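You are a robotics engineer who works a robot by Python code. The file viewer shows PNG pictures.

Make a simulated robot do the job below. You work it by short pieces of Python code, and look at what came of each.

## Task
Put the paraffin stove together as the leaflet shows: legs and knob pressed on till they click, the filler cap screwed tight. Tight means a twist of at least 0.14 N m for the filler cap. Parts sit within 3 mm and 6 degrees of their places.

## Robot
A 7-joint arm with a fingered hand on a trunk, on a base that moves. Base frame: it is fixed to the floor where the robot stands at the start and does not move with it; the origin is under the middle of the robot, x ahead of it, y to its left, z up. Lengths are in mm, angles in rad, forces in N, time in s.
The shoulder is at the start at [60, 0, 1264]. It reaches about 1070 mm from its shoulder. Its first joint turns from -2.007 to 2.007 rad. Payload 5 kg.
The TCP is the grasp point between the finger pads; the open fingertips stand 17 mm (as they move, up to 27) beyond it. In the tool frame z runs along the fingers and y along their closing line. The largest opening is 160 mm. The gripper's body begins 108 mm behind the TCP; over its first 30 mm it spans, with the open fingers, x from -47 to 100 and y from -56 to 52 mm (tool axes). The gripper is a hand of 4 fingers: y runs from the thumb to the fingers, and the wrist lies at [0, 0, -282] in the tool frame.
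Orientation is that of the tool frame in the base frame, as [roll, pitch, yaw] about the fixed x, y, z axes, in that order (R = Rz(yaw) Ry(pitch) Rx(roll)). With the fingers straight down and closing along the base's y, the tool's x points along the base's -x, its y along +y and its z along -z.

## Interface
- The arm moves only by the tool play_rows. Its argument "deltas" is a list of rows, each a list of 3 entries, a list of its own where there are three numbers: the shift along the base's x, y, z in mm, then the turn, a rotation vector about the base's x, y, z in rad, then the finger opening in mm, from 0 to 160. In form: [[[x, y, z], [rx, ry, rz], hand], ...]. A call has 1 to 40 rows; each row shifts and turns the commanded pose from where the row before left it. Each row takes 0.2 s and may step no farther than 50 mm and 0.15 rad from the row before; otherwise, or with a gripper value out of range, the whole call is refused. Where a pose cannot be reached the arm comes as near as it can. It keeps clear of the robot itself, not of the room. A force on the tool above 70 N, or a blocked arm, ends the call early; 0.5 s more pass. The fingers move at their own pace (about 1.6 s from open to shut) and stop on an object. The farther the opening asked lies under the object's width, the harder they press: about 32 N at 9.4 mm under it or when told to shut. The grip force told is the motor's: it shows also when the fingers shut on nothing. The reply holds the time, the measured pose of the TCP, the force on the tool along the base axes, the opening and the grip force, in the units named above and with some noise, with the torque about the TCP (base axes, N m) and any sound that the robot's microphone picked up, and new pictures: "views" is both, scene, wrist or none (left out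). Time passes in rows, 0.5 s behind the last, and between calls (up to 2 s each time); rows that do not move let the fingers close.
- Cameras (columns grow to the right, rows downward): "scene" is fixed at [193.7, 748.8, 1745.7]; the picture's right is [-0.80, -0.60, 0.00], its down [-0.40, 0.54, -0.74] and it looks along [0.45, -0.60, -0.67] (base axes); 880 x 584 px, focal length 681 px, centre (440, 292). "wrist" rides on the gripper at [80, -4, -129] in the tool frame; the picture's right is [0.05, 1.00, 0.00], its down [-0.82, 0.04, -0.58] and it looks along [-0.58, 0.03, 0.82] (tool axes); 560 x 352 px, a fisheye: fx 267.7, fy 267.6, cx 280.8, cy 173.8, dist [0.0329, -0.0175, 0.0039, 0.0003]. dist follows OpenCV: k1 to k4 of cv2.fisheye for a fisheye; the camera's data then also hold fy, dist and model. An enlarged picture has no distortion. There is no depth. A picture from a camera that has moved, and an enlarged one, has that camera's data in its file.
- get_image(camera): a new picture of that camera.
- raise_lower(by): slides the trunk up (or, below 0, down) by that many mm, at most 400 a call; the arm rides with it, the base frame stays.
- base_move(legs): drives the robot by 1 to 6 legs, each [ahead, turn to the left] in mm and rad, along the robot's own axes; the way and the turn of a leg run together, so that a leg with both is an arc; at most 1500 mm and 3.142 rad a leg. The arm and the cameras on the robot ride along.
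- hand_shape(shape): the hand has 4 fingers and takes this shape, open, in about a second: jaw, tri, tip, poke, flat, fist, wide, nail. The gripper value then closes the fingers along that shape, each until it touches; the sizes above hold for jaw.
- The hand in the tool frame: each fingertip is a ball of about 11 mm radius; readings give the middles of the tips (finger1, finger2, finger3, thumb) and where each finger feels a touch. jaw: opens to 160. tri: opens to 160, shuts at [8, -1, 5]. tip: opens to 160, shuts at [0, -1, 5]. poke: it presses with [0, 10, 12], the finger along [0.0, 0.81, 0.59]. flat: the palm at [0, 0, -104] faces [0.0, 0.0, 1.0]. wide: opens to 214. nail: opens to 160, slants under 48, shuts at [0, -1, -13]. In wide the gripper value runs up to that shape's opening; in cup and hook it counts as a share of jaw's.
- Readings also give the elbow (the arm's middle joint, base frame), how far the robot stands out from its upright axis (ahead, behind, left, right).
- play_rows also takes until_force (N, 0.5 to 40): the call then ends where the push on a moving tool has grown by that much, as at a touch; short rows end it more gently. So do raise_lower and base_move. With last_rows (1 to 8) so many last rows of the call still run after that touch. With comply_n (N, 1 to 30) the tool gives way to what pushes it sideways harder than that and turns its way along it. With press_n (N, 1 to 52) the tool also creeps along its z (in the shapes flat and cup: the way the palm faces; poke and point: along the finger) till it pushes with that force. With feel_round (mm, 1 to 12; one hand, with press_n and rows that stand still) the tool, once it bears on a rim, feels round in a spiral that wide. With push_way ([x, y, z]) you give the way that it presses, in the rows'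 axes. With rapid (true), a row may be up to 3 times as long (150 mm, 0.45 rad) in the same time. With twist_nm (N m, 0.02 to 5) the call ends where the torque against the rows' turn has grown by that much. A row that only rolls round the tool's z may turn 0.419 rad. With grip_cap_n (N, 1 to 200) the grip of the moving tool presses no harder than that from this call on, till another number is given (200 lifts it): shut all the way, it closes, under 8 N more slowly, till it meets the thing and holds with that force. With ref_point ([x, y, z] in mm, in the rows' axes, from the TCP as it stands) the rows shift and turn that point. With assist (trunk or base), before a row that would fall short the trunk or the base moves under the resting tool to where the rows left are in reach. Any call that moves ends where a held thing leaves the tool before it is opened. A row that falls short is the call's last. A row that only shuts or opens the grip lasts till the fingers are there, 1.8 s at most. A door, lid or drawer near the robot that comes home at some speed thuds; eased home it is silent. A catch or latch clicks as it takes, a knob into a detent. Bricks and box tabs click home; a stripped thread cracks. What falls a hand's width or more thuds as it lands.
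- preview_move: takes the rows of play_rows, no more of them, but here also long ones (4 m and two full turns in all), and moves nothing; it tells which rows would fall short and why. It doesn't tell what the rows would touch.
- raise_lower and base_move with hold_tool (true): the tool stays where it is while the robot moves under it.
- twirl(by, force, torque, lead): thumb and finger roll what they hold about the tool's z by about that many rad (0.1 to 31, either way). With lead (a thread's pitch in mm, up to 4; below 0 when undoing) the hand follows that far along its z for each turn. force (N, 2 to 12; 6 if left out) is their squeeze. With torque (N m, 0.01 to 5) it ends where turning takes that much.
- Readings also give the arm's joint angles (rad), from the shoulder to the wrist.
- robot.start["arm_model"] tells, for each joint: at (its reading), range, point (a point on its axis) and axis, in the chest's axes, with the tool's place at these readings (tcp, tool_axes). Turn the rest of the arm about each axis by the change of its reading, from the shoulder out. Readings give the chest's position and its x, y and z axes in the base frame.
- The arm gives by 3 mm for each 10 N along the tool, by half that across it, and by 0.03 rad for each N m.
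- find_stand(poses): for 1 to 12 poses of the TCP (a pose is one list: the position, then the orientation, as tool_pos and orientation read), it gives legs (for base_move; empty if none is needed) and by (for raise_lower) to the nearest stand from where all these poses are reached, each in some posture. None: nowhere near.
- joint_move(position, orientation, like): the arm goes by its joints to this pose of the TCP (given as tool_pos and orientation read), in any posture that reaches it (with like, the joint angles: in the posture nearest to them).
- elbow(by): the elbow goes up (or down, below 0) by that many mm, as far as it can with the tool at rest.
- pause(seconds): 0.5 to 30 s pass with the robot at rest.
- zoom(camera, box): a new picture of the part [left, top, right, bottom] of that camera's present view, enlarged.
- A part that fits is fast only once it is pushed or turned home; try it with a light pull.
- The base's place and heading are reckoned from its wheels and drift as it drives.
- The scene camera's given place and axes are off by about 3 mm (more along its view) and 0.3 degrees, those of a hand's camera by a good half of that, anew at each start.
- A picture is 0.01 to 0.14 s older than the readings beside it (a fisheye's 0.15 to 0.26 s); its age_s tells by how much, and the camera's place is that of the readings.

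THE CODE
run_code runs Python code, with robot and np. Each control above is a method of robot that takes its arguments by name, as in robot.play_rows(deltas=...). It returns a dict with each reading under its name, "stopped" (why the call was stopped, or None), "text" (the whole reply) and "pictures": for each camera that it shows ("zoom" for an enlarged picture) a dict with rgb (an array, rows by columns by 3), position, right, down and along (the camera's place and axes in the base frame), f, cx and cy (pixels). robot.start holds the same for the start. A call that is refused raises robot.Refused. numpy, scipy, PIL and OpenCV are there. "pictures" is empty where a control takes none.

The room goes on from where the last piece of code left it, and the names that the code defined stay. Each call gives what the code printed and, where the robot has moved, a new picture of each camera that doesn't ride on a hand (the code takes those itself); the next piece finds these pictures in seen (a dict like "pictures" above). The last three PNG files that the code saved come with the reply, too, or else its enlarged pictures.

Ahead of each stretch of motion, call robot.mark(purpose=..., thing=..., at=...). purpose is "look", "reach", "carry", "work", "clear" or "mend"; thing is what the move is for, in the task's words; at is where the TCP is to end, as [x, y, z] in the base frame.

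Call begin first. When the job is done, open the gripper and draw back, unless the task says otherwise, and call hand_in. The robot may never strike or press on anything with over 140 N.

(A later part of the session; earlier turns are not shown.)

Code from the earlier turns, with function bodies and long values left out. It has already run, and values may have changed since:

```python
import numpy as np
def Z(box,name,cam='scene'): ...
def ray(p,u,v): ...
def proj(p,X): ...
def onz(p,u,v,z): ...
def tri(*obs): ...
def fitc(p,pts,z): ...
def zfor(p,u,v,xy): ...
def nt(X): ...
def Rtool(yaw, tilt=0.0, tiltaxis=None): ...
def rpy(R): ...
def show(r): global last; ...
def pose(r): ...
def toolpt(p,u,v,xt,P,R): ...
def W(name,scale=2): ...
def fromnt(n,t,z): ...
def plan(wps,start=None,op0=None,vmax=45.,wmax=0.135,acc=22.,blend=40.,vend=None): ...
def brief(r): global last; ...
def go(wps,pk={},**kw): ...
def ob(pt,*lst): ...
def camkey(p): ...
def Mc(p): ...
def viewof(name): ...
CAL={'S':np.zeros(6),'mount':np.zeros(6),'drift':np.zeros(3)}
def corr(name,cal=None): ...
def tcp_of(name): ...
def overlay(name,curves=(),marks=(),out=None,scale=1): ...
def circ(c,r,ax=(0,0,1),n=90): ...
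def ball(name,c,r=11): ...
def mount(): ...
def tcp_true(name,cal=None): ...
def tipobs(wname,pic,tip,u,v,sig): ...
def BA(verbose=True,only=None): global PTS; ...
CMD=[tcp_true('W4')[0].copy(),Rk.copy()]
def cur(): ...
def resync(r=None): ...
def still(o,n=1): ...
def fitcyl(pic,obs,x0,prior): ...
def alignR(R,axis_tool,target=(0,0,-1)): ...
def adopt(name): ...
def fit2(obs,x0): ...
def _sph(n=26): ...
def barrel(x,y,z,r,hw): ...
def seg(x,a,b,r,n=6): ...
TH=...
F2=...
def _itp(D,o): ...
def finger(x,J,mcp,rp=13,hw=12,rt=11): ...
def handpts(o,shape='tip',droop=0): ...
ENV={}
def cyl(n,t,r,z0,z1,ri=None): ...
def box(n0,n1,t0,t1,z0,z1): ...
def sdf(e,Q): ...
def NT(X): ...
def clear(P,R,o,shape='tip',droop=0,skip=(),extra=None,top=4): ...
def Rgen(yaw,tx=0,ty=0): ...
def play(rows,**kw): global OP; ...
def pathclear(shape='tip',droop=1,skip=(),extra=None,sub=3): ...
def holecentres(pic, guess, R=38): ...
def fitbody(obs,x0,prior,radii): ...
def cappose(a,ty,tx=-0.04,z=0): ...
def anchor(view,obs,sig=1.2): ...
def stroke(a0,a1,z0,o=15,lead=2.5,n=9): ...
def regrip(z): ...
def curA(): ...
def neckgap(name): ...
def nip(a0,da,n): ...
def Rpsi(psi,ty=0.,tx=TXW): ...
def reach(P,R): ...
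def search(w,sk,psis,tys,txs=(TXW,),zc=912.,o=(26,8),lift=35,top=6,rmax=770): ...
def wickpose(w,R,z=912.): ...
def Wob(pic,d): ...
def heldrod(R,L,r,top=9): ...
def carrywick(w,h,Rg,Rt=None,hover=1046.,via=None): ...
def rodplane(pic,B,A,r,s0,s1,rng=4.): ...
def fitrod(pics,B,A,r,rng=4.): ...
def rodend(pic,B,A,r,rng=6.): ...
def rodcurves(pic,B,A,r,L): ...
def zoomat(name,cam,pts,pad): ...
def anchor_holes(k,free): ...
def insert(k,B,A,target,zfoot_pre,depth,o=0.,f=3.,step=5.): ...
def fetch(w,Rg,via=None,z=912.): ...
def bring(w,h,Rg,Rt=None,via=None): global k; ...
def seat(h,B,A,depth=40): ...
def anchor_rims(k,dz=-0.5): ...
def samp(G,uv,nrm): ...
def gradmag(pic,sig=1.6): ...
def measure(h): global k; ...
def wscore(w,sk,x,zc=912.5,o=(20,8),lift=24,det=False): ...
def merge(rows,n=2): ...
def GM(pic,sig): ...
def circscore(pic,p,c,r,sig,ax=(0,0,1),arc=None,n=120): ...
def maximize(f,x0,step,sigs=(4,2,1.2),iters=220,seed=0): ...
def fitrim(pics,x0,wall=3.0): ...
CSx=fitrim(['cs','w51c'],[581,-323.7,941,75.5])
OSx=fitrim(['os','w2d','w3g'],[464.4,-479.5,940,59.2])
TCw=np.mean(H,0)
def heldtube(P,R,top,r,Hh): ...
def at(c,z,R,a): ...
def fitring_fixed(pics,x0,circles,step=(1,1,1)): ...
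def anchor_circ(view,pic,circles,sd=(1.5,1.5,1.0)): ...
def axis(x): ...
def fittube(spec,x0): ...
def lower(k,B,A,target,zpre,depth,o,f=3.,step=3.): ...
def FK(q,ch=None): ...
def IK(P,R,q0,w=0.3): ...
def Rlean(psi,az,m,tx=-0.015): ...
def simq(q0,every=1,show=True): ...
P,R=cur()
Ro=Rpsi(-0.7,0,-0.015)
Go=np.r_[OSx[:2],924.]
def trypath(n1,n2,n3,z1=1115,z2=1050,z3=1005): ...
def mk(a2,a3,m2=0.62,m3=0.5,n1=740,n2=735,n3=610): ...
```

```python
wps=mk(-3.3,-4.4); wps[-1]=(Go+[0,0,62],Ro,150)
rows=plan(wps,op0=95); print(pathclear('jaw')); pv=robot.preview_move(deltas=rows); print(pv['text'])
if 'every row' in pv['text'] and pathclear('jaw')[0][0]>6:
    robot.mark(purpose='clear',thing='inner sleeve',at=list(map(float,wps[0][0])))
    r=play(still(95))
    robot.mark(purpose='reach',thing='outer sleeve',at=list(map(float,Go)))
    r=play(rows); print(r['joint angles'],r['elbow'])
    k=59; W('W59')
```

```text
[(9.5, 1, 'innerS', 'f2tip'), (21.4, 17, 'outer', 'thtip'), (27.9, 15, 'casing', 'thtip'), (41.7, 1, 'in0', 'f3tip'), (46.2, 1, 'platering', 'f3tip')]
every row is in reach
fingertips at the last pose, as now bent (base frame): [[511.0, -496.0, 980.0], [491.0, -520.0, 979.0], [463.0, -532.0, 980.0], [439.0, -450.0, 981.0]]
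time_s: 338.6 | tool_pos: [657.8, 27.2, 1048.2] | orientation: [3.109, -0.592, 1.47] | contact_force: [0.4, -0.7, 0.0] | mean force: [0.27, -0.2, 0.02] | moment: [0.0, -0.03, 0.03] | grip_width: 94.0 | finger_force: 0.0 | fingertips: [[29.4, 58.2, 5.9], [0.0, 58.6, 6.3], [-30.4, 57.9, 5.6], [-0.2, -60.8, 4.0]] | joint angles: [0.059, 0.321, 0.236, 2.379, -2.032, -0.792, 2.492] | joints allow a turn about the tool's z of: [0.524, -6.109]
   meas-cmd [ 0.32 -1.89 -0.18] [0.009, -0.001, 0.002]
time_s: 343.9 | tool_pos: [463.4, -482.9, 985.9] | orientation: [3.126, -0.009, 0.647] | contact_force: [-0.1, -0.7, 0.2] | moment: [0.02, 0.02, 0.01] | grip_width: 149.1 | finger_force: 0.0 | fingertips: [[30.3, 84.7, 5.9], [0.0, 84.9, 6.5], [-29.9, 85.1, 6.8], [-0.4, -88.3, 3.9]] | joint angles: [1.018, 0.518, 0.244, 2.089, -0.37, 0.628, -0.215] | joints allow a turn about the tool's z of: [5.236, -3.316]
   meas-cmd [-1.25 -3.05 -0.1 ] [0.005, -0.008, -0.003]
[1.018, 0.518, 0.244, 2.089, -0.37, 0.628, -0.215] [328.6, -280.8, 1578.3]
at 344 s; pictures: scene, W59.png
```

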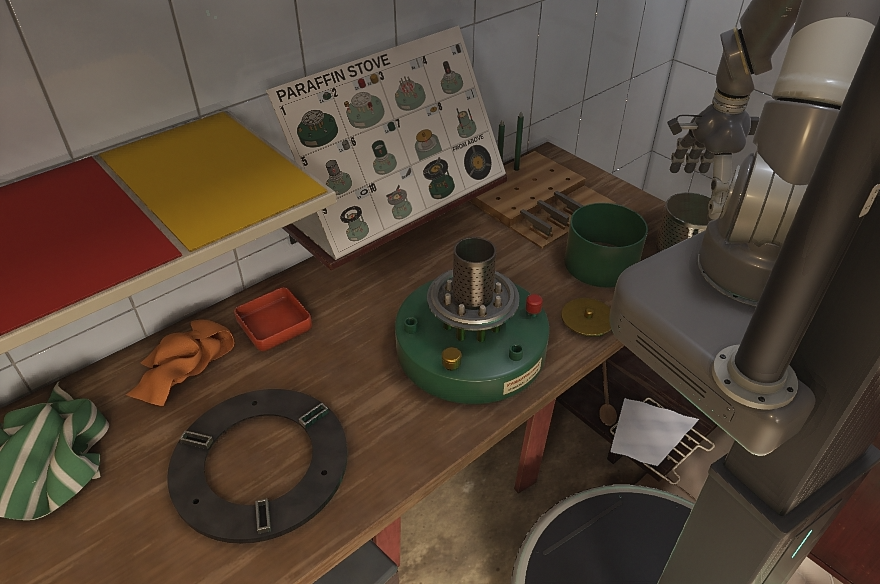

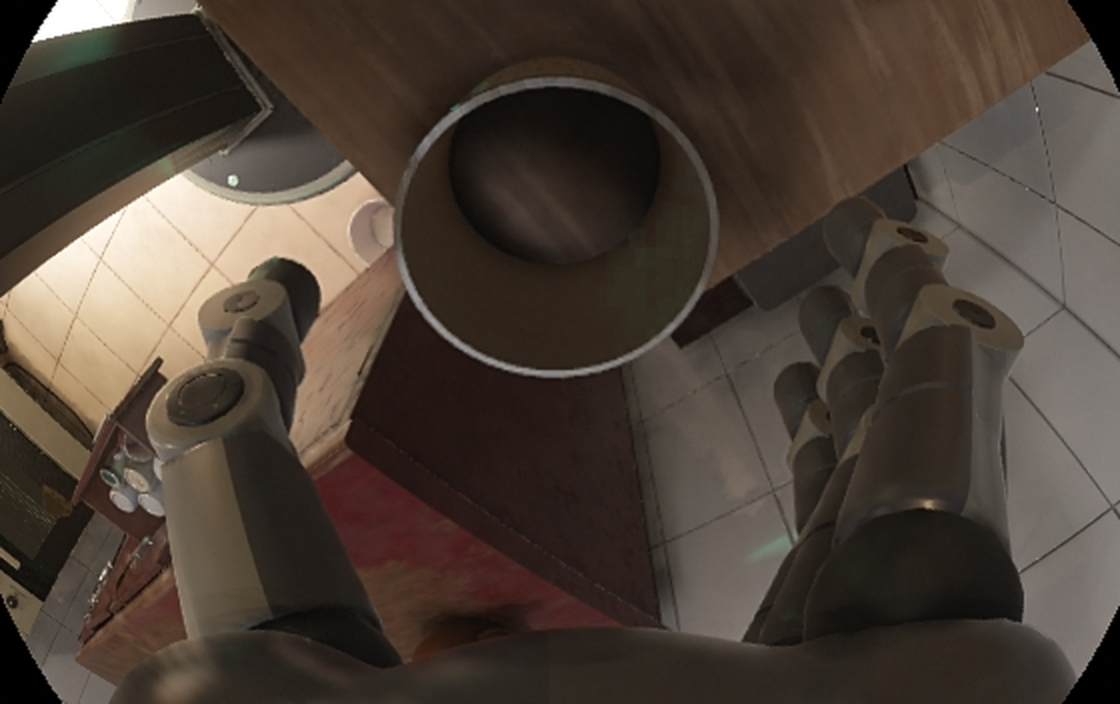

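```python
CAL['w59']=np.array([0,.8,-.5,0,0,0])
zoomat('w59a','wrist',circ(OSx[:3],60),12)
print(OSx)
def f(x,sg):
    p=corr('w59a'); c=np.r_[x[:2],x[2]]
    return circscore('w59a',p,c,59,sg)+circscore('w59a',p,c,56,sg)
x,b=maximize(f,OSx[:3],[1.5,1.5,1]); print(x,b)
overlay('w59a',[circ(x,59),circ(x,56),circ(np.r_[x[:2],840],56)])
Pt,Rt=tcp_true('W59'); print(Pt,Rt.T@(x-Pt),CMD[0])
zoomat('h59','scene',np.r_[circ(TCw,80),circ(TCw+[0,0,100],35)],6)
overlay('h59',[circ(TCw+[0,0,100],34),circ(TCw,34)])
```

```text
[ 464.65 -479.85  939.89   55.9     0.49]
[ 463.08 -479.22  940.31] 1.495201566399206
[ 463.76 -480.81  985.63] [ 0.04 -2.44 45.29] [ 464.65 -479.85  986.  ]
at 344 s; pictures: w59a_o.png, h59.png, h59_o.png
```

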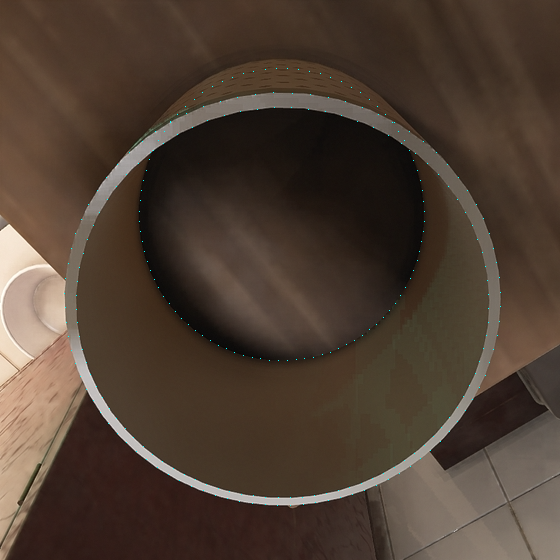

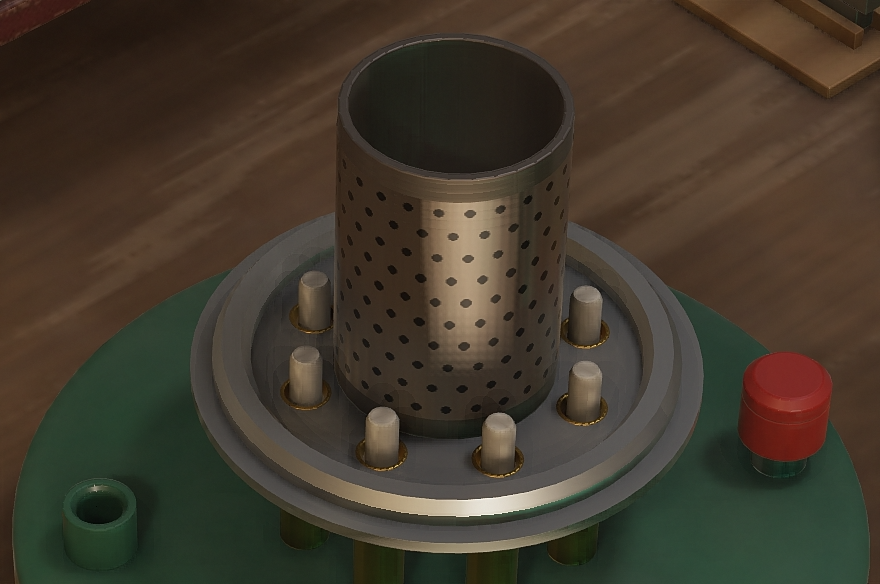

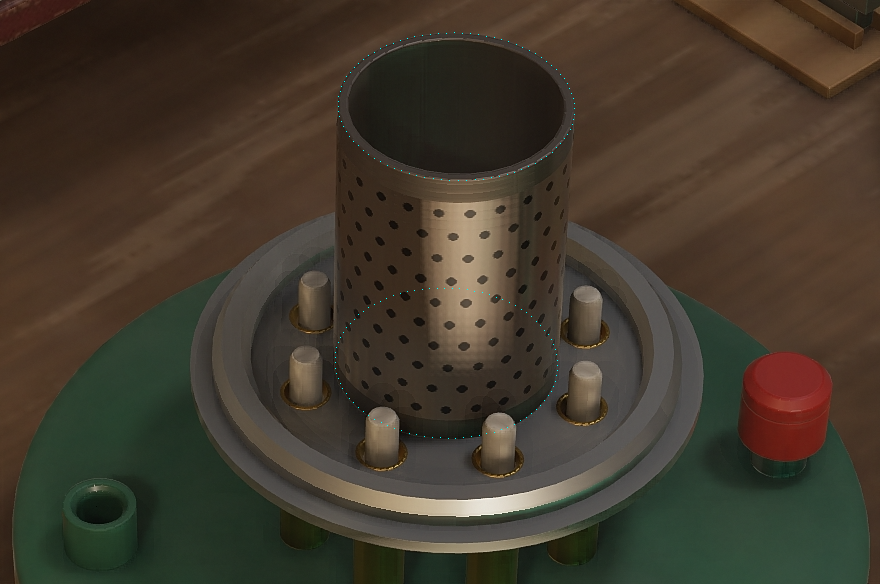

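```python
OSw=x.copy()
ENV['outer']=cyl(*nt(OSw)[:2],59,840,940,56)
adopt('W59'); Rg=Ro.copy(); CMD[1]=Ro.copy()
Pg=at(OSw,916.,Rg,np.array([0,0.3,5.]))
print(clear(Pg,Rg,118,'jaw',top=3),clear(Pg,Rg,140,'jaw',top=3))
rows=plan([(Pg+[0,0,30],Rg,146,10),(Pg,Rg,134)],vmax=25,acc=12)
print(pathclear('jaw'))
robot.mark(purpose='reach',thing='outer sleeve',at=list(map(float,Pg)))
r=play(rows,until_force=8)
if not r['stopped']:
    r=play(still(122)+still(116)+still(111),grip_cap_n=12); print(r.get('touch'))
    W('W60')
```

```text
[(-0.4, 'outer', 'f2tip'), (64.1, 'table', 'thtip'), (93.2, 'casing', 'cam')] [(9.7, 'outer', 'th'), (64.0, 'table', 'thtip'), (93.2, 'casing', 'cam')]
[(7.2, 5, 'outer', 'f2tip'), (64.0, 5, 'table', 'thtip'), (93.2, 5, 'casing', 'cam')]
time_s: 346.9 | tool_pos: [463.1, -481.3, 920.4] | orientation: [3.126, -0.009, 0.647] | contact_force: [0.3, 0.1, -0.4] | moment: [-0.01, 0.01, 0.03] | grip_width: 136.7 | finger_force: 9.8 | fingertips: [[29.1, 77.2, 7.0], [0.4, 78.1, 6.1], [-30.6, 75.9, 7.2], [-0.4, -77.5, 5.4]] | joint angles: [0.965, 0.656, 0.183, 2.086, -0.374, 0.469, -0.131] | joints allow a turn about the tool's z of: [4.712, -3.491]
   meas-cmd [ 0.25 -2.38 -0.59] [0.005, -0.008, -0.003]
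time_s: 349.1 | tool_pos: [463.0, -481.5, 920.2] | orientation: [3.126, -0.009, 0.645] | contact_force: [0.8, 0.3, -0.3] | mean force: [-0.23, 0.16, 0.1] | moment: [0.01, 0.02, -0.03] | grip_width: 110.8 | finger_force: 6.5 | fingertips: [[29.9, 63.3, 6.7], [0.1, 68.5, 6.7], [-29.3, 61.6, 7.3], [0.1, -66.7, 5.0]] | touch: [[26.7, 54.1, 7.2], [-0.9, 61.3, 6.2], [-27.4, 53.5, 7.3], [0.5, -56.9, 5.1]] | joint angles: [0.965, 0.656, 0.183, 2.086, -0.374, 0.468, -0.131] | joints allow a turn about the tool's z of: [4.712, -3.491]
   meas-cmd [ 0.15 -2.58 -0.79] [0.005, -0.008, -0.005]
[[26.7, 54.1, 7.2], [-0.9, 61.3, 6.2], [-27.4, 53.5, 7.3], [0.5, -56.9, 5.1]]
at 349 s; pictures: scene, W60.png
```

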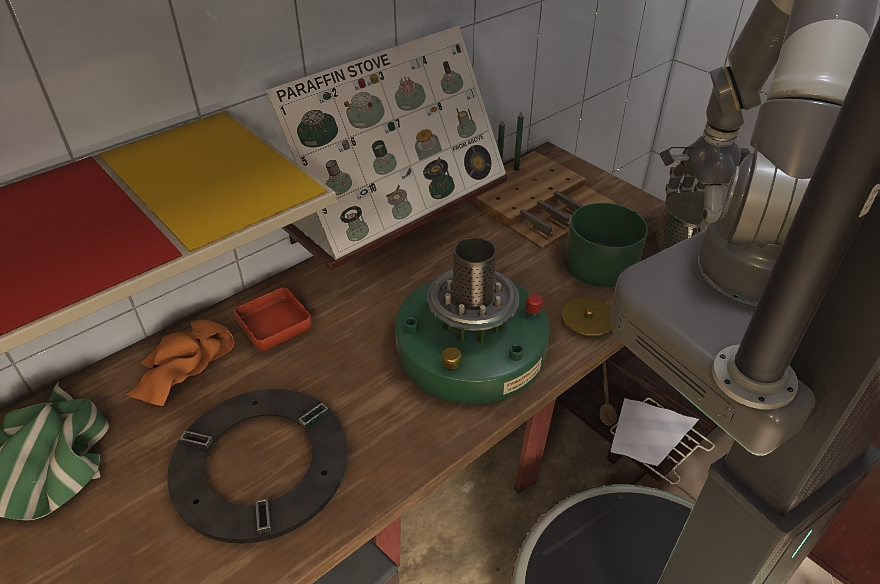

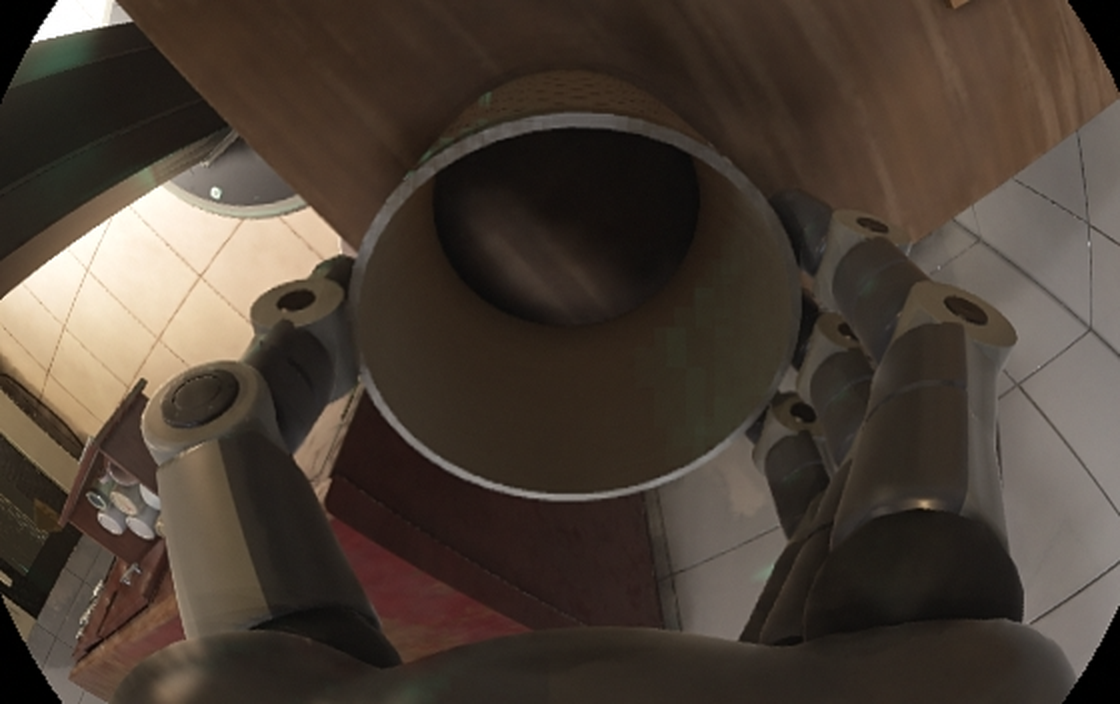

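```python
r=play(still(108),grip_cap_n=14)
P,R=cur()
a_top=R.T@(np.r_[OSw[:2],940]-P); a_foot=R.T@(np.r_[OSw[:2],840]-P); print(a_top,a_foot)
held=heldtube(P,R,np.r_[OSw[:2],940],59,100)
Rt_=Rpsi(-0.35,0,-0.015)
Pa=at(TCw,1080.,Rt_,a_foot)
wps=[(P+[0,0,140],R,108,60),(fromnt(660,-130,1165),Rpsi(-0.5,0,-0.015),108,110),(Pa+[0,0,6],Rt_,108,20),(Pa,Rt_,108)]
wps=wps[:2]+[(Pa,Rt_,108)]
rows=plan(wps,acc=16); print(len(rows),pathclear('jaw',skip=('outer','table'),extra=held)); pv=robot.preview_move(deltas=rows); print(pv['text'][:200])
if 'every row' in pv['text'] and pathclear('jaw',skip=('outer','table'),extra=held)[0][0]>8:
    robot.mark(purpose='carry',thing='outer sleeve',at=list(map(float,at(TCw,965.,Rt_,a_foot))))
    r=play(rows); print(r.get('touch'))
    W('W61'); zoomat('h61','scene',np.r_[circ(TCw,80),circ(TCw+[0,0,215],60)],6)
```

```text
time_s: 349.4 | tool_pos: [463.0, -481.4, 920.2] | orientation: [3.126, -0.009, 0.645] | contact_force: [0.3, 0.3, -0.2] | mean force: [-0.28, -0.39, 0.48] | moment: [-0.08, -0.01, -0.01] | grip_width: 109.9 | finger_force: 6.2 | fingertips: [[29.9, 64.0, 7.1], [0.1, 68.5, 6.7], [-29.8, 62.6, 6.5], [-0.6, -66.6, 3.4]] | touch: [[26.6, 55.1, 7.3], [-0.3, 60.9, 6.2], [-25.7, 53.7, 7.5], [0.8, -57.4, 4.6]] | joint angles: [0.965, 0.656, 0.183, 2.086, -0.374, 0.466, -0.131] | joints allow a turn about the tool's z of: [4.712, -3.491]
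   meas-cmd [ 0.15 -2.48 -0.79] [0.005, -0.008, -0.005]
[ -0.     0.66 -19.  ] [-0.   -0.84 80.99]
19 [(15.3, 18, 'innerS', 'held'), (54.4, 5, 'casing', 'held'), (99.6, 18, 'in5', 'held'), (99.6, 18, 'in6', 'held'), (99.7, 18, 'in4', 'held')]
every row is in reach
fingertips at the last pose, as now bent (base frame): [[731.0, 19.0, 1155.0], [719.0, -9.0, 1156.0], [698.0, -31.0, 1154.0], [605.0, 65.0, 1156.0]]
time_s: 353.7 | tool_pos: [660.3, 29.8, 1162.2] | orientation: [3.126, -0.003, 0.995] | contact_force: [-0.4, -0.1, -1.2] | moment: [-0.01, 0.0, 0.01] | grip_width: 109.4 | finger_force: 4.5 | fingertips: [[30.2, 63.4, 6.4], [0.1, 68.5, 6.7], [-29.8, 62.6, 6.5], [-0.6, -66.6, 3.4]] | touch: [[26.5, 55.3, 6.4], [-1.4, 61.0, 4.9], [-26.1, 53.7, 6.6], [0.8, -56.8, 4.7]] | joint angles: [0.232, 0.061, 0.841, 2.176, -0.36, 1.07, 0.588] | joints allow a turn about the tool's z of: [2.443, -4.189]
   meas-cmd [-1.26 -1.08  1.21] [0.002, -0.002, -0.005]
[[26.5, 55.3, 6.4], [-1.4, 61.0, 4.9], [-26.1, 53.7, 6.6], [0.8, -56.8, 4.7]]
at 354 s; pictures: scene, W61.png, h61.png
```

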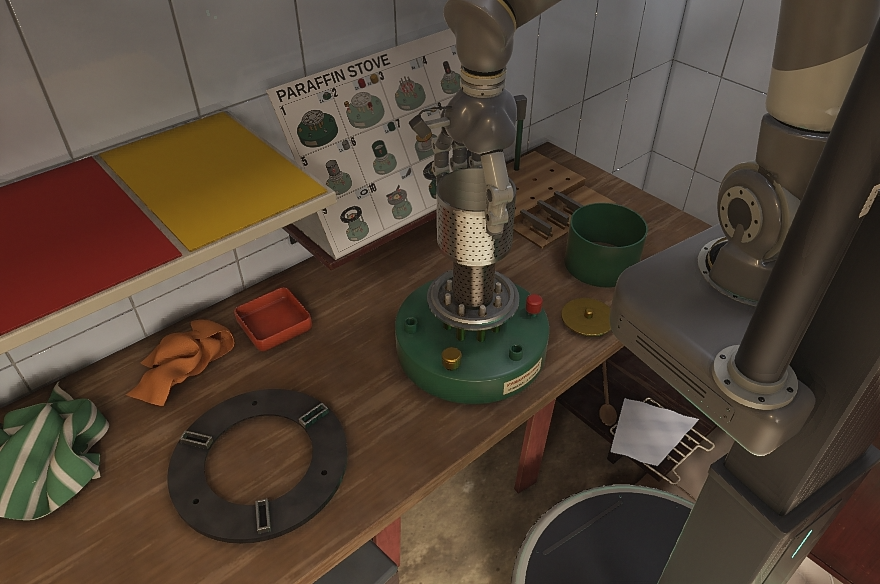

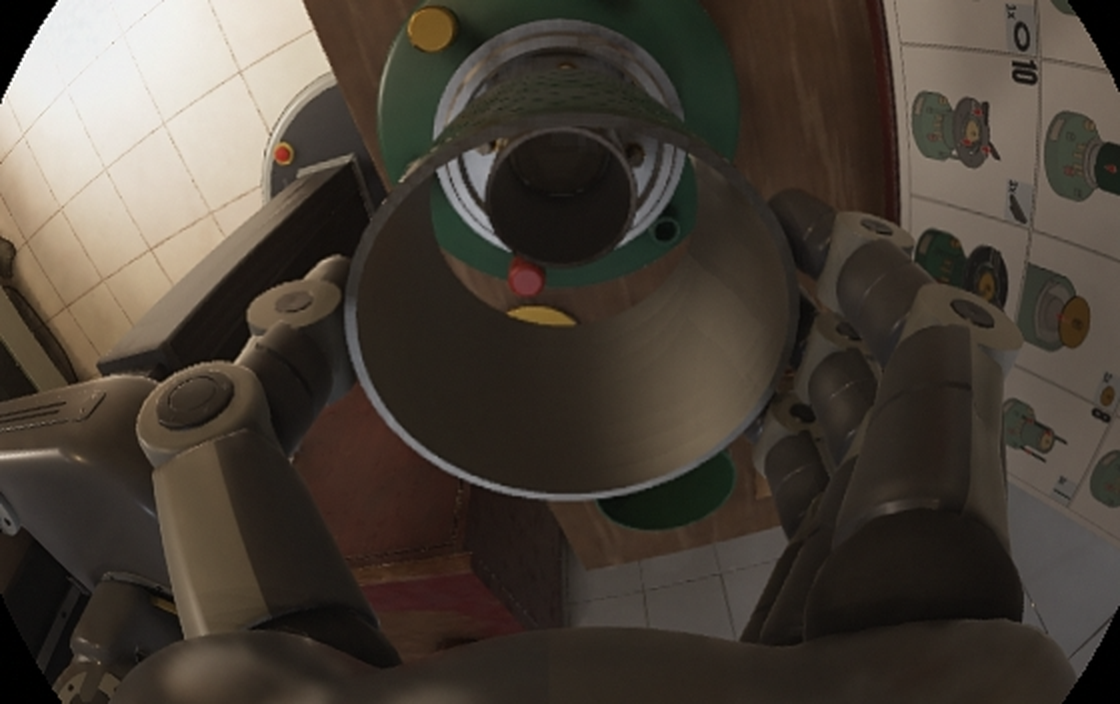

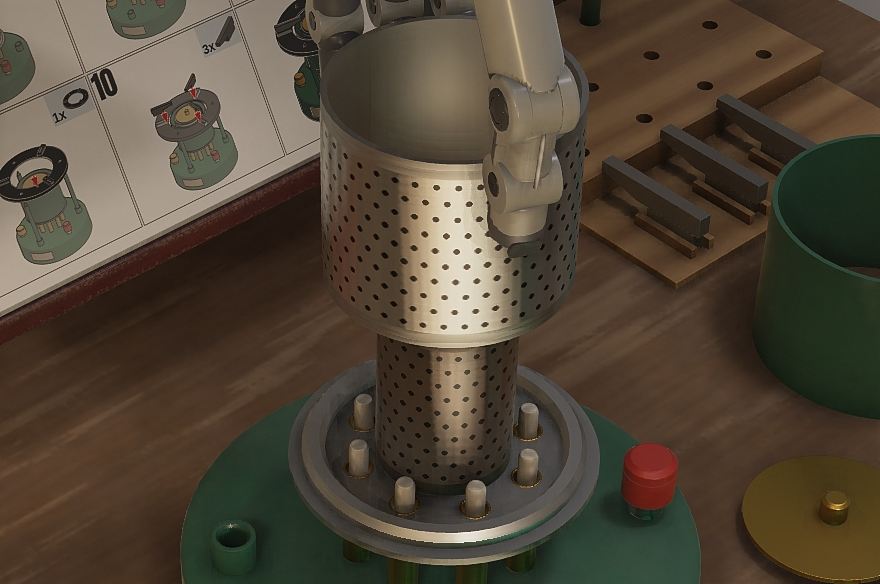

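```python
ENV.pop('outer')
Z([160,0,420,260],'w61a','wrist')
CAL['w61']=np.array([0,.8,-.5,0,0,0])
ISt=TCw+[0,0,100]
anchor_circ('w61','w61a',[(ISt,34),(ISt,31),(TCw,79)])
Pt,Rt=tcp_true('W61')
x,b=fittube([('w61a',100,59,None),('w61a',100,56,None),('w61a',0,56,(-1,0)),('h61',100,59,None),('h61',0,59,(1,0.1))],np.r_[Pt+Rt@a_foot,0,0]); print(x,b,x[:3]-TCw)
A=axis(x); B=x[:3]
overlay('w61a',[circ(B,56,A),circ(B+100*A,59,A),circ(ISt,34),circ(TCw,79)])
overlay('h61',[circ(B,59,A),circ(B+100*A,59,A)])
print(Rt.T@(B-Pt),Rt.T@-A,Pt-CMD[0])
```

```text
anchor w61 [-0.22  2.13  1.32]
[ 662.67   30.44 1081.23    0.      0.01] 2.0223017627857955 [  0.79  -0.24 116.09]
[-1.49  0.52 81.85] [-0.01 -0.02  1.  ] [0.34 1.79 2.07]
at 354 s; pictures: w61a.png, w61a_o.png, h61_o.png
```

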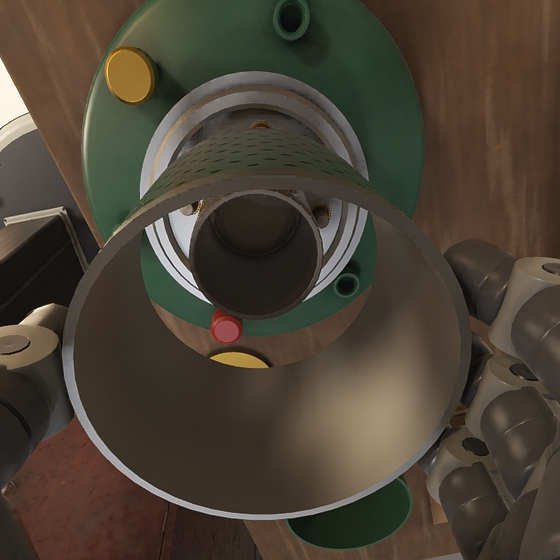

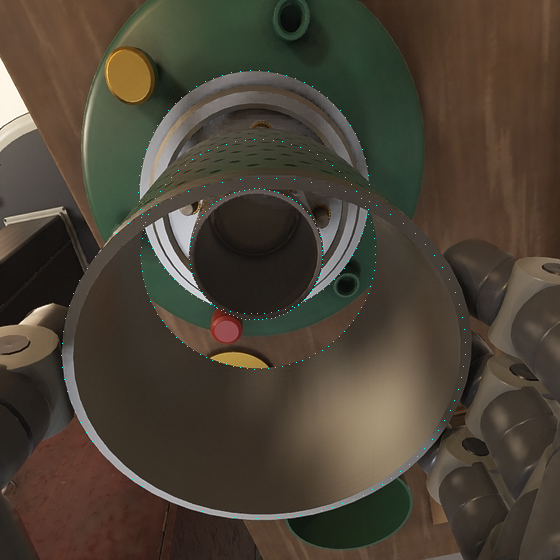

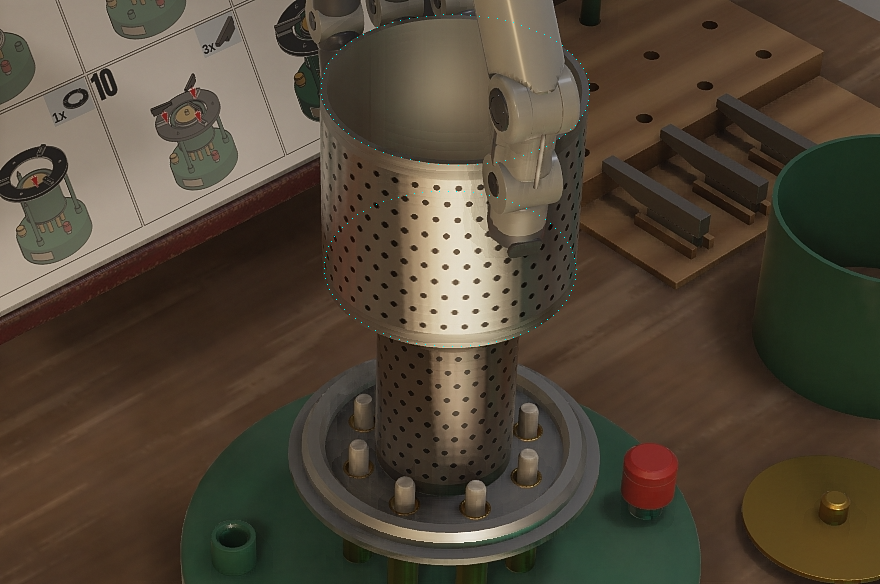

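```python
def lower(k,B,A,target,zpre,depth,o,f=3.,step=3.,vmax=6,acc=8):
    P,R=tcp_true('W%d'%k); Bt=R.T@(B-P); dR=alignR(R,R.T@-A)@R.T
    CMD[0]=P.copy(); Rn=dR@CMD[1]; Pp=np.r_[target[:2],zpre]-dR@R@Bt
    rows=plan([(Pp,Rn,o)],vmax=vmax,acc=acc,vend=5); r=play(rows)
    n=int(np.ceil(depth/step)); r=play([[[0,0,-depth/n],[0,0,0],float(o)]]*n,until_force=f)
    F=CMD[0]+dR@R@Bt; print('foot now',F); return F
F=lower(61,B,A,TCw,985,24,108,f=3.5,step=4,vmax=25,acc=12)
W('W62'); zoomat('h62','scene',np.r_[circ(TCw,80),circ(TCw+[0,0,105],60)],6)
overlay('h62',[circ(TCw,59),circ(TCw+[0,0,100],59)])
```

```text
time_s: 355.8 | tool_pos: [658.9, 28.1, 1064.7] | orientation: [3.126, -0.008, 0.992] | contact_force: [-0.1, 0.0, -1.9] | moment: [0.03, -0.02, 0.01] | grip_width: 108.9 | finger_force: 4.6 | fingertips: [[30.2, 63.4, 6.4], [0.1, 68.5, 6.7], [-29.4, 62.3, 5.7], [-0.3, -67.7, 4.3]] | touch: [[27.1, 54.7, 5.8], [-1.1, 61.2, 6.3], [-26.2, 53.9, 6.5], [1.0, -57.1, 3.9]] | joint angles: [0.168, 0.297, 0.817, 2.276, -0.564, 0.782, 0.93] | joints allow a turn about the tool's z of: [2.269, -4.363]
   meas-cmd [-1.89 -4.23 -2.14] [-0.001, -0.001, -0.008]
time_s: 357.5 | tool_pos: [660.3, 29.1, 1045.7] | orientation: [3.126, -0.008, 0.992] | contact_force: [-0.1, -0.6, -1.2] | moment: [0.01, 0.0, 0.0] | grip_width: 109.3 | finger_force: 4.3 | fingertips: [[30.2, 63.4, 6.4], [0.1, 68.5, 6.7], [-29.8, 61.7, 7.8], [-0.3, -67.7, 4.3]] | touch: [[26.6, 54.3, 5.8], [-1.1, 61.3, 6.3], [-25.6, 53.6, 7.7], [0.7, -57.2, 4.3]] | joint angles: [0.126, 0.339, 0.777, 2.285, -0.606, 0.737, 0.993] | joints allow a turn about the tool's z of: [2.269, -4.363] | stopped in row 6: the force on the tool changed by as much as was asked; the commanded pose now lies on the row's line, as far along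 as the tool got
foot now [661.88  30.67 963.88]
at 358 s; pictures: scene, W62.png, h62.png, h62_o.png
```

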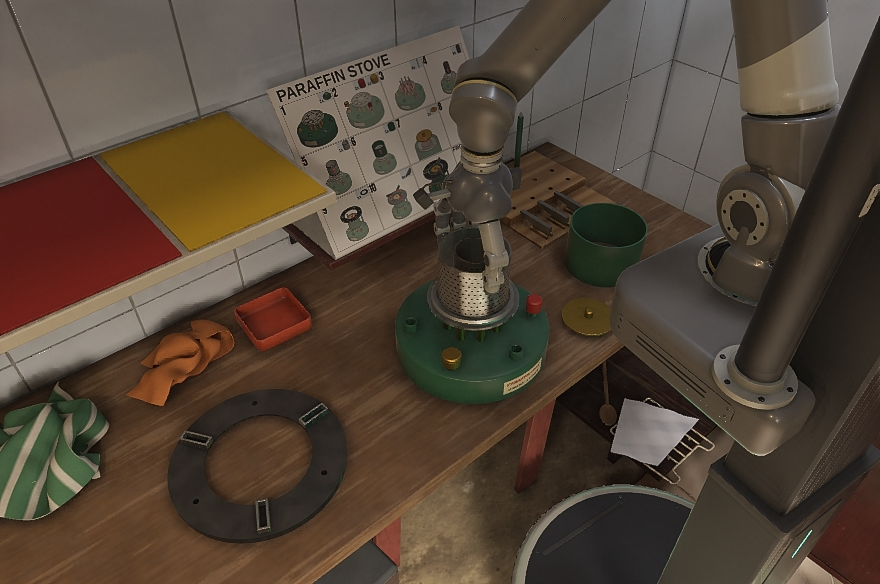

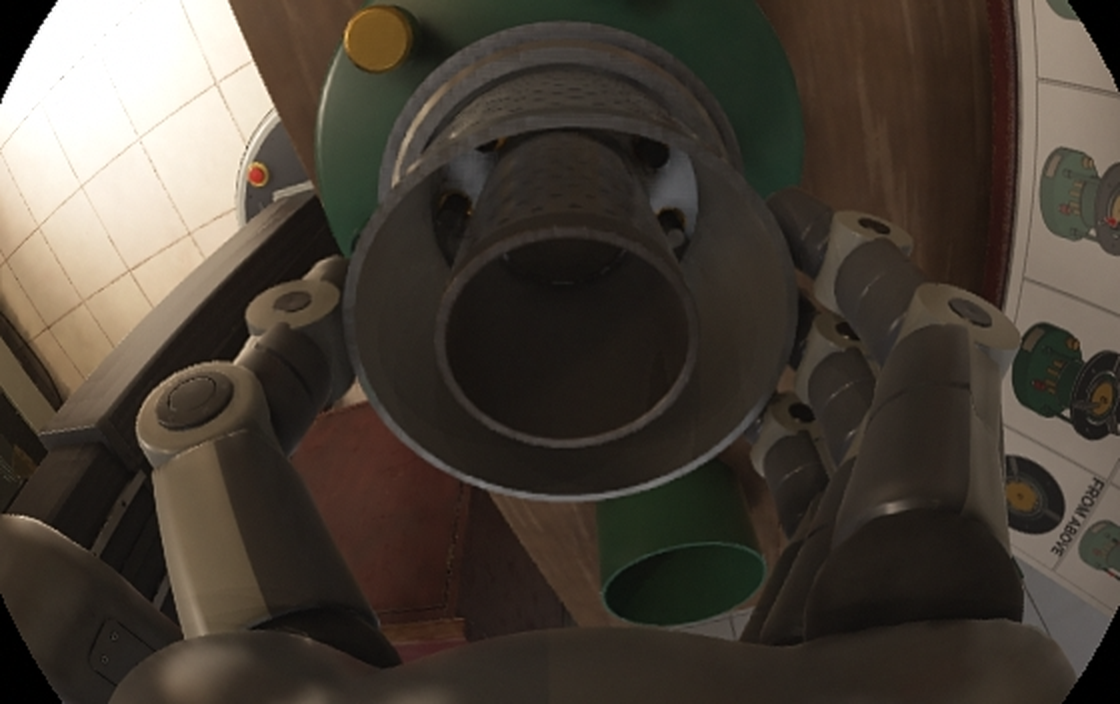

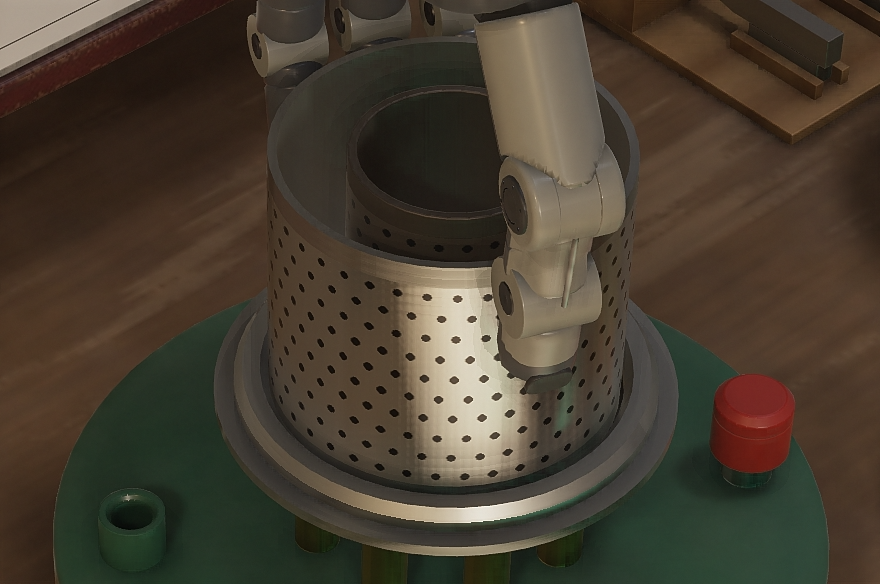

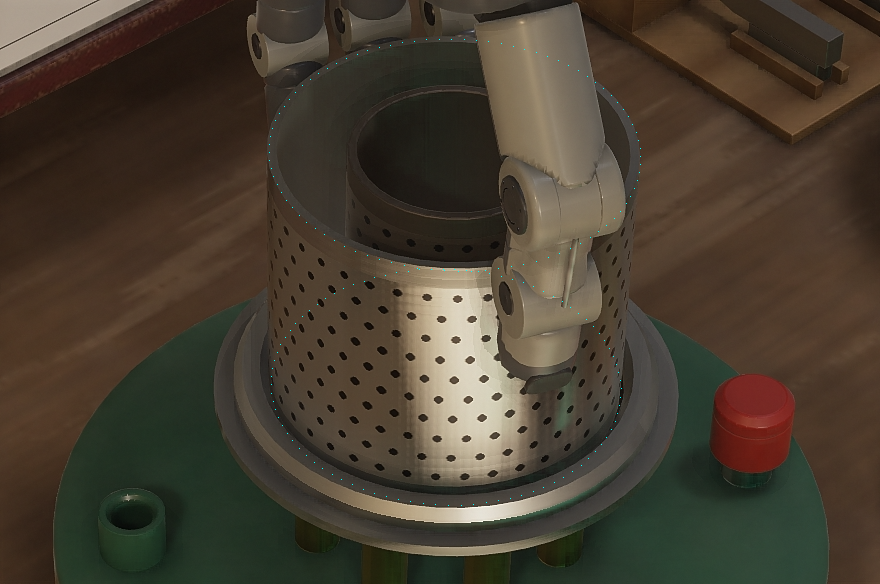

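```python
ENV['outerS']=cyl(638.8,174.5,59,965,1065,56)
print(TH,F2,CSx)
for d in (10,14,18,22,26):
    Rc=Rpsi(-0.35,0,-0.015); Pc=at(CSx,940.5-d,Rc,np.array([0,0,5.]))
    A_,nm=handpts(150,'jaw',0); Q=NT(Pc+A_[:,:3]@Rc.T); dd=sdf(ENV['casing'],Q)-A_[:,3]
    print(d,{n:round(float(dd[nm==n].min()),1) for n in ['th','thtip','f2','f2tip','f1','f1tip']})
for psi in(-1.2,-0.8,-0.35,0,0.4):
    Rc=Rpsi(psi,0,-0.015); Pc=at(CSx,922,Rc,np.array([0,0,5.])); print(psi,clear(Pc,Rc,160,'jaw',skip=('casing',)),round(reach(Pc,Rc)))
Z([540,180,670,310],'h63')
overlay('h63',[circ(CSx[:3],75.2),circ(CSx[:3],72),circ(np.r_[CSx[:2],840],75.2)])
```

```text
{'pip': [(-50, -50), (-58, -51.7), (-69, -53.5), (-78, -59.8), (-72, -52.3)], 'dip': [(-22, -17), (-34, -17.6), (-49, -16.8), (-72.5, -17.8), (-88.5, -13.4)], 'tip': [(-12, 4), (-22.6, 3), (-34.6, 4), (-68, 4.3), (-93, 4.2)]} {'pip': [(48, -50), (56, -51.5), (60, -52), (70, -56), (73, -55)], 'dip': [(30, -12), (42, -13), (48, -13), (76, -18), (90.7, -16)], 'tip': [(11, 6), (22, 5.7), (32, 6), (66, 6.2), (90, 7)]} [ 581.64 -322.81  941.32   73.7     2.52]
10 {'th': -0.6, 'thtip': -0.2, 'f2': 5.7, 'f2tip': -1.0, 'f1': 6.9, 'f1tip': 4.1}
14 {'th': -1.1, 'thtip': -0.5, 'f2': 2.8, 'f2tip': -1.0, 'f1': 4.9, 'f1tip': 4.1}
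18 {'th': -1.5, 'thtip': -1.1, 'f2': 0.9, 'f2tip': -1.0, 'f1': 3.1, 'f1tip': 4.1}
22 {'th': -2.2, 'thtip': -1.1, 'f2': 0.2, 'f2tip': -1.0, 'f1': 2.5, 'f1tip': 4.1}
26 {'th': -2.9, 'thtip': -1.1, 'f2': -1.1, 'f2tip': -1.0, 'f1': 2.5, 'f1tip': 4.1}
-1.2 [(50.4, 'spreader', 'thtip'), (68.6, 'sup0', 'f1tip'), (69.9, 'table', 'thtip'), (74.8, 'sup1', 'f1tip')] 405
-0.8 [(50.8, 'sup1', 'f1tip'), (51.3, 'spreader', 'thtip'), (62.9, 'sup0', 'f1tip'), (69.8, 'rail1', 'f1tip')] 404
-0.35 [(47.5, 'sup2', 'f1tip'), (50.4, 'sup1', 'f2tip'), (61.9, 'sup0', 'f3tip'), (63.3, 'leaflet', 'f1tip')] 404
0 [(47.1, 'sup1', 'f3tip'), (47.3, 'sup2', 'f1tip'), (65.1, 'leaflet', 'f1tip'), (67.0, 'rail1', 'f3tip')] 404
0.4 [(45.3, 'sup2', 'f3tip'), (55.6, 'sup1', 'f3tip'), (61.1, 'leaflet', 'f3tip'), (65.1, 'rail2', 'f3tip')] 405
at 358 s; pictures: h63.png, h63_o.png
```

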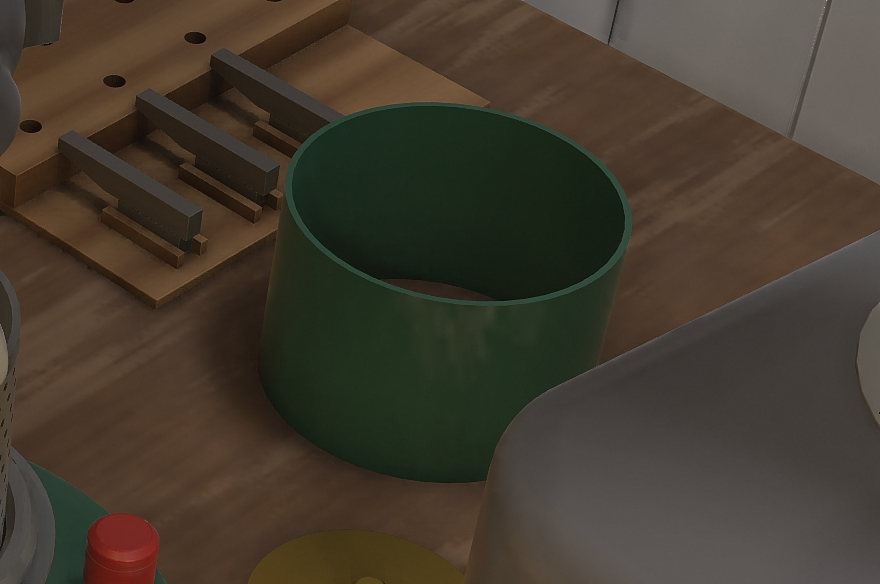

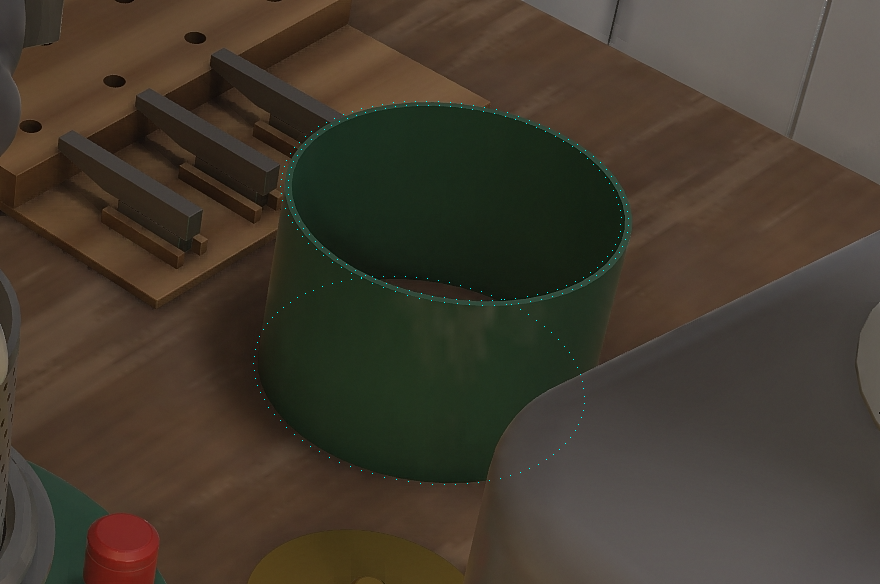

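```python
P,R=cur()
Rc=Rpsi(-0.6,0,-0.015); Gc=at(CSx,925,Rc,np.array([0,-0.5,5.]))
wps=[(P+[0,0,62],R,150,25),(fromnt(650,0,1112),Rpsi(-0.45,0,-0.015),160,70),(Gc+[0,0,95],Rc,160,50),(Gc+[0,0,45],Rc,160)]
rows=plan(wps,op0=135); pc=pathclear('jaw'); print(len(rows),pc,[round(reach(*p[:2])) for p in plan.poses]); pv=robot.preview_move(deltas=rows); print(pv['text'][:200])
if 'every row' in pv['text'] and pc[0][0]>5:
    robot.mark(purpose='clear',thing='outer sleeve',at=list(map(float,wps[0][0])))
    r=play(still(135))
    robot.mark(purpose='reach',thing='casing',at=list(map(float,Gc)))
    r=play(rows)
    W('W64'); CAL['w64']=np.array([0,.8,-.5,0,0,0]); zoomat('w64a','wrist',circ(CSx[:3],76),10)
    zoomat('h64','scene',np.r_[circ(TCw,80),circ(TCw+[0,0,105],60)],6)
    overlay('h64',[circ(TCw,59),circ(TCw+[0,0,100],59),circ(TCw+[0,0,100],34)])
```

```text
13 [(6.9, 1, 'outerS', 'f2tip'), (21.2, 13, 'casing', 'f2tip'), (31.9, 1, 'innerS', 'f2tip'), (57.9, 1, 'in0', 'f2tip'), (87.2, 13, 'leaflet', 'f1tip')] [397, 399, 406, 401, 392, 387, 383, 381, 380, 383, 391, 400, 401, 401]
every row is in reach
fingertips at the last pose, as now bent (base frame): [[647.0, -354.0, 970.0], [628.0, -378.0, 970.0], [601.0, -393.0, 969.0], [535.0, -277.0, 970.0]]
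time_s: 358.9 | tool_pos: [659.6, 29.8, 1046.0] | orientation: [3.126, -0.008, 0.992] | contact_force: [0.7, 0.1, -0.1] | mean force: [-0.18, -0.19, -0.68] | moment: [-0.02, -0.02, -0.01] | grip_width: 134.7 | finger_force: 0.1 | fingertips: [[30.7, 76.5, 6.5], [-0.5, 77.8, 7.2], [-30.0, 77.0, 6.8], [0.5, -79.8, 4.1]] | joint angles: [0.127, 0.337, 0.777, 2.285, -0.604, 0.737, 0.991] | joints allow a turn about the tool's z of: [2.269, -4.363]
   meas-cmd [-1.19 -2.53  0.28] [-0.001, -0.001, -0.008]
time_s: 362.1 | tool_pos: [582.0, -326.7, 976.3] | orientation: [3.13, -0.004, 0.746] | contact_force: [0.1, -0.5, 0.3] | moment: [0.03, 0.0, 0.0] | grip_width: 158.7 | finger_force: 0.1 | fingertips: [[30.8, 91.0, 5.8], [0.6, 89.9, 6.2], [-30.4, 91.3, 7.4], [-0.1, -92.3, 3.6]] | joint angles: [0.712, 0.468, 0.38, 2.264, -0.517, 0.527, 0.314] | joints allow a turn about the tool's z of: [4.887, -3.84]
   meas-cmd [ 0.07 -3.58  1.29] [0.005, -0.001, -0.004]
at 362 s; pictures: scene, w64a.png, h64.png, h64_o.png
```

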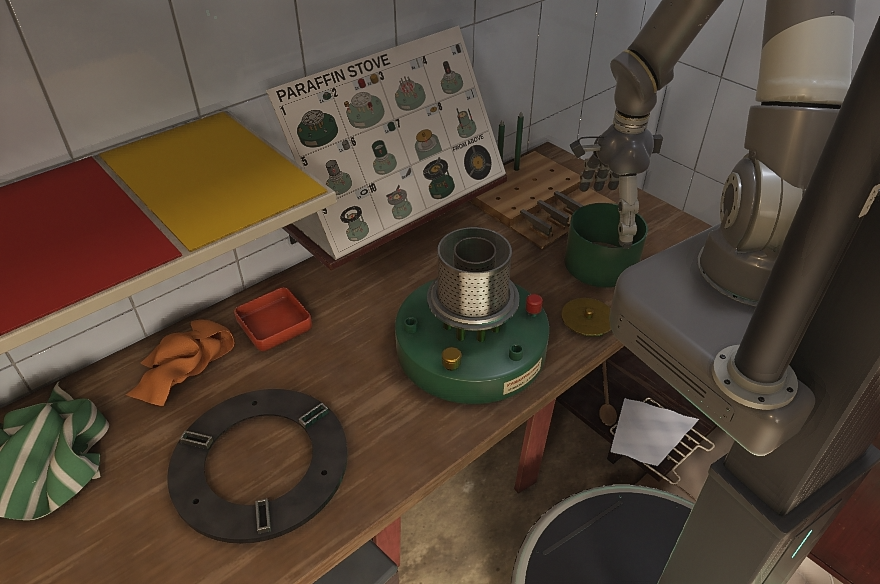

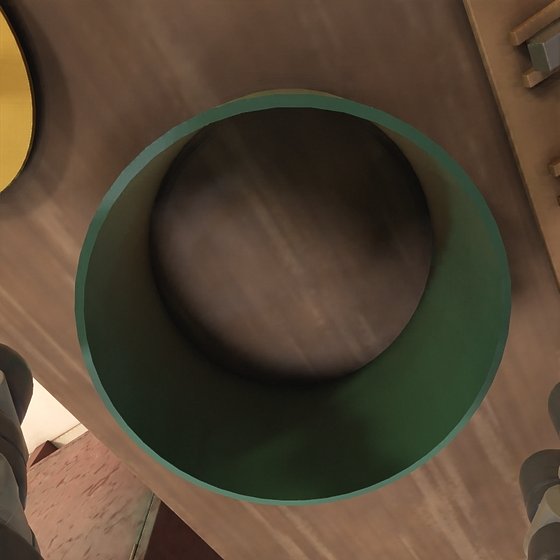

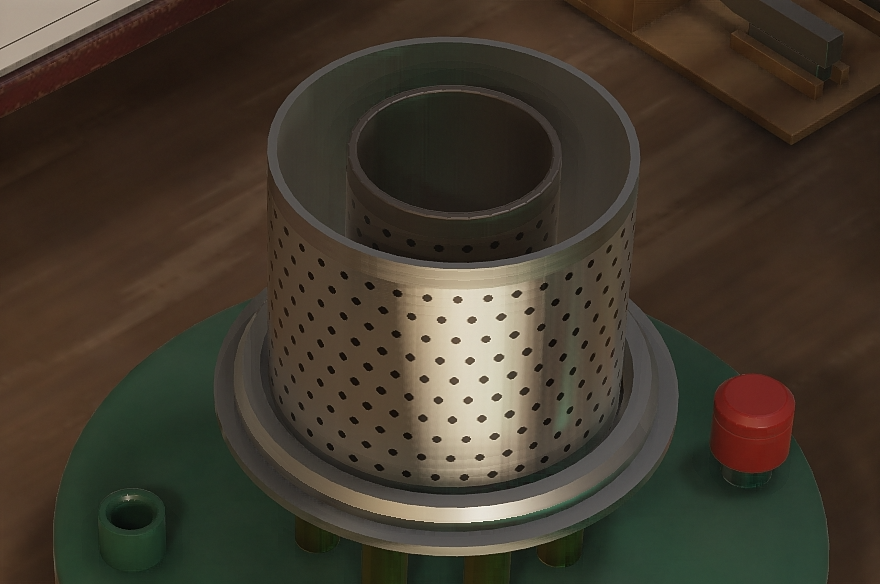

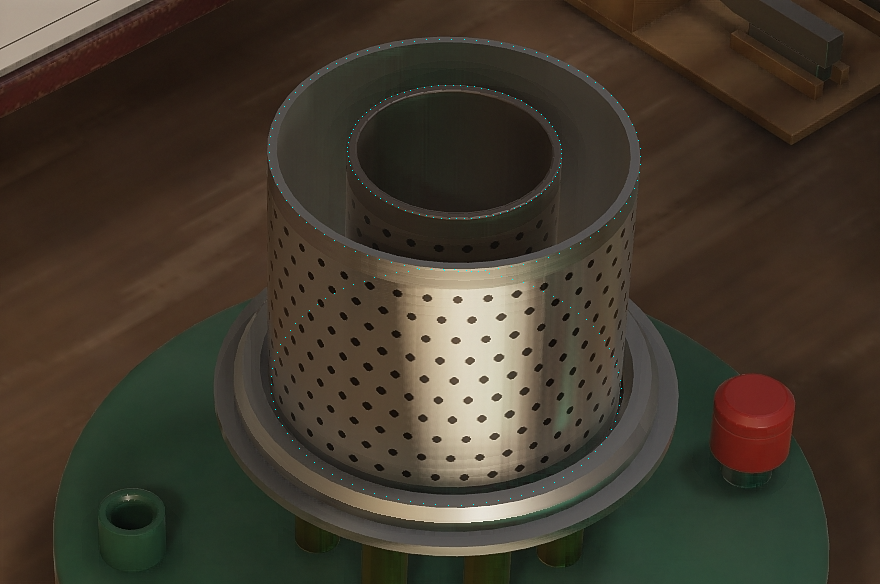

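```python
def f(x,sg):
    p=corr('w64a'); c=x[:3]
    return circscore('w64a',p,c,x[3],sg)+circscore('w64a',p,c,x[3]-3,sg)+circscore('w64a',p,np.r_[c[:2],840],x[3]-3,sg,arc=(-1,-0.3))
x,b=maximize(f,np.r_[CSx[:3],74.5],[1.5,1.5,1,.5]); print(x,b)
overlay('w64a',[circ(x[:3],x[3]),circ(x[:3],x[3]-3),circ(np.r_[x[:2],840],x[3]-3)])
Pt,Rt=tcp_true('W64'); print(Pt,Rt.T@(x[:3]-Pt),CMD[0]); CSw=x.copy()
```

```text
[ 582.3  -324.54  939.97   75.24] 1.3260048785145546
[ 582.3  -324.59  975.07] [-0.1  -0.48 35.1 ] [ 581.93 -323.12  975.01]
at 362 s; pictures: w64a_o.png
```

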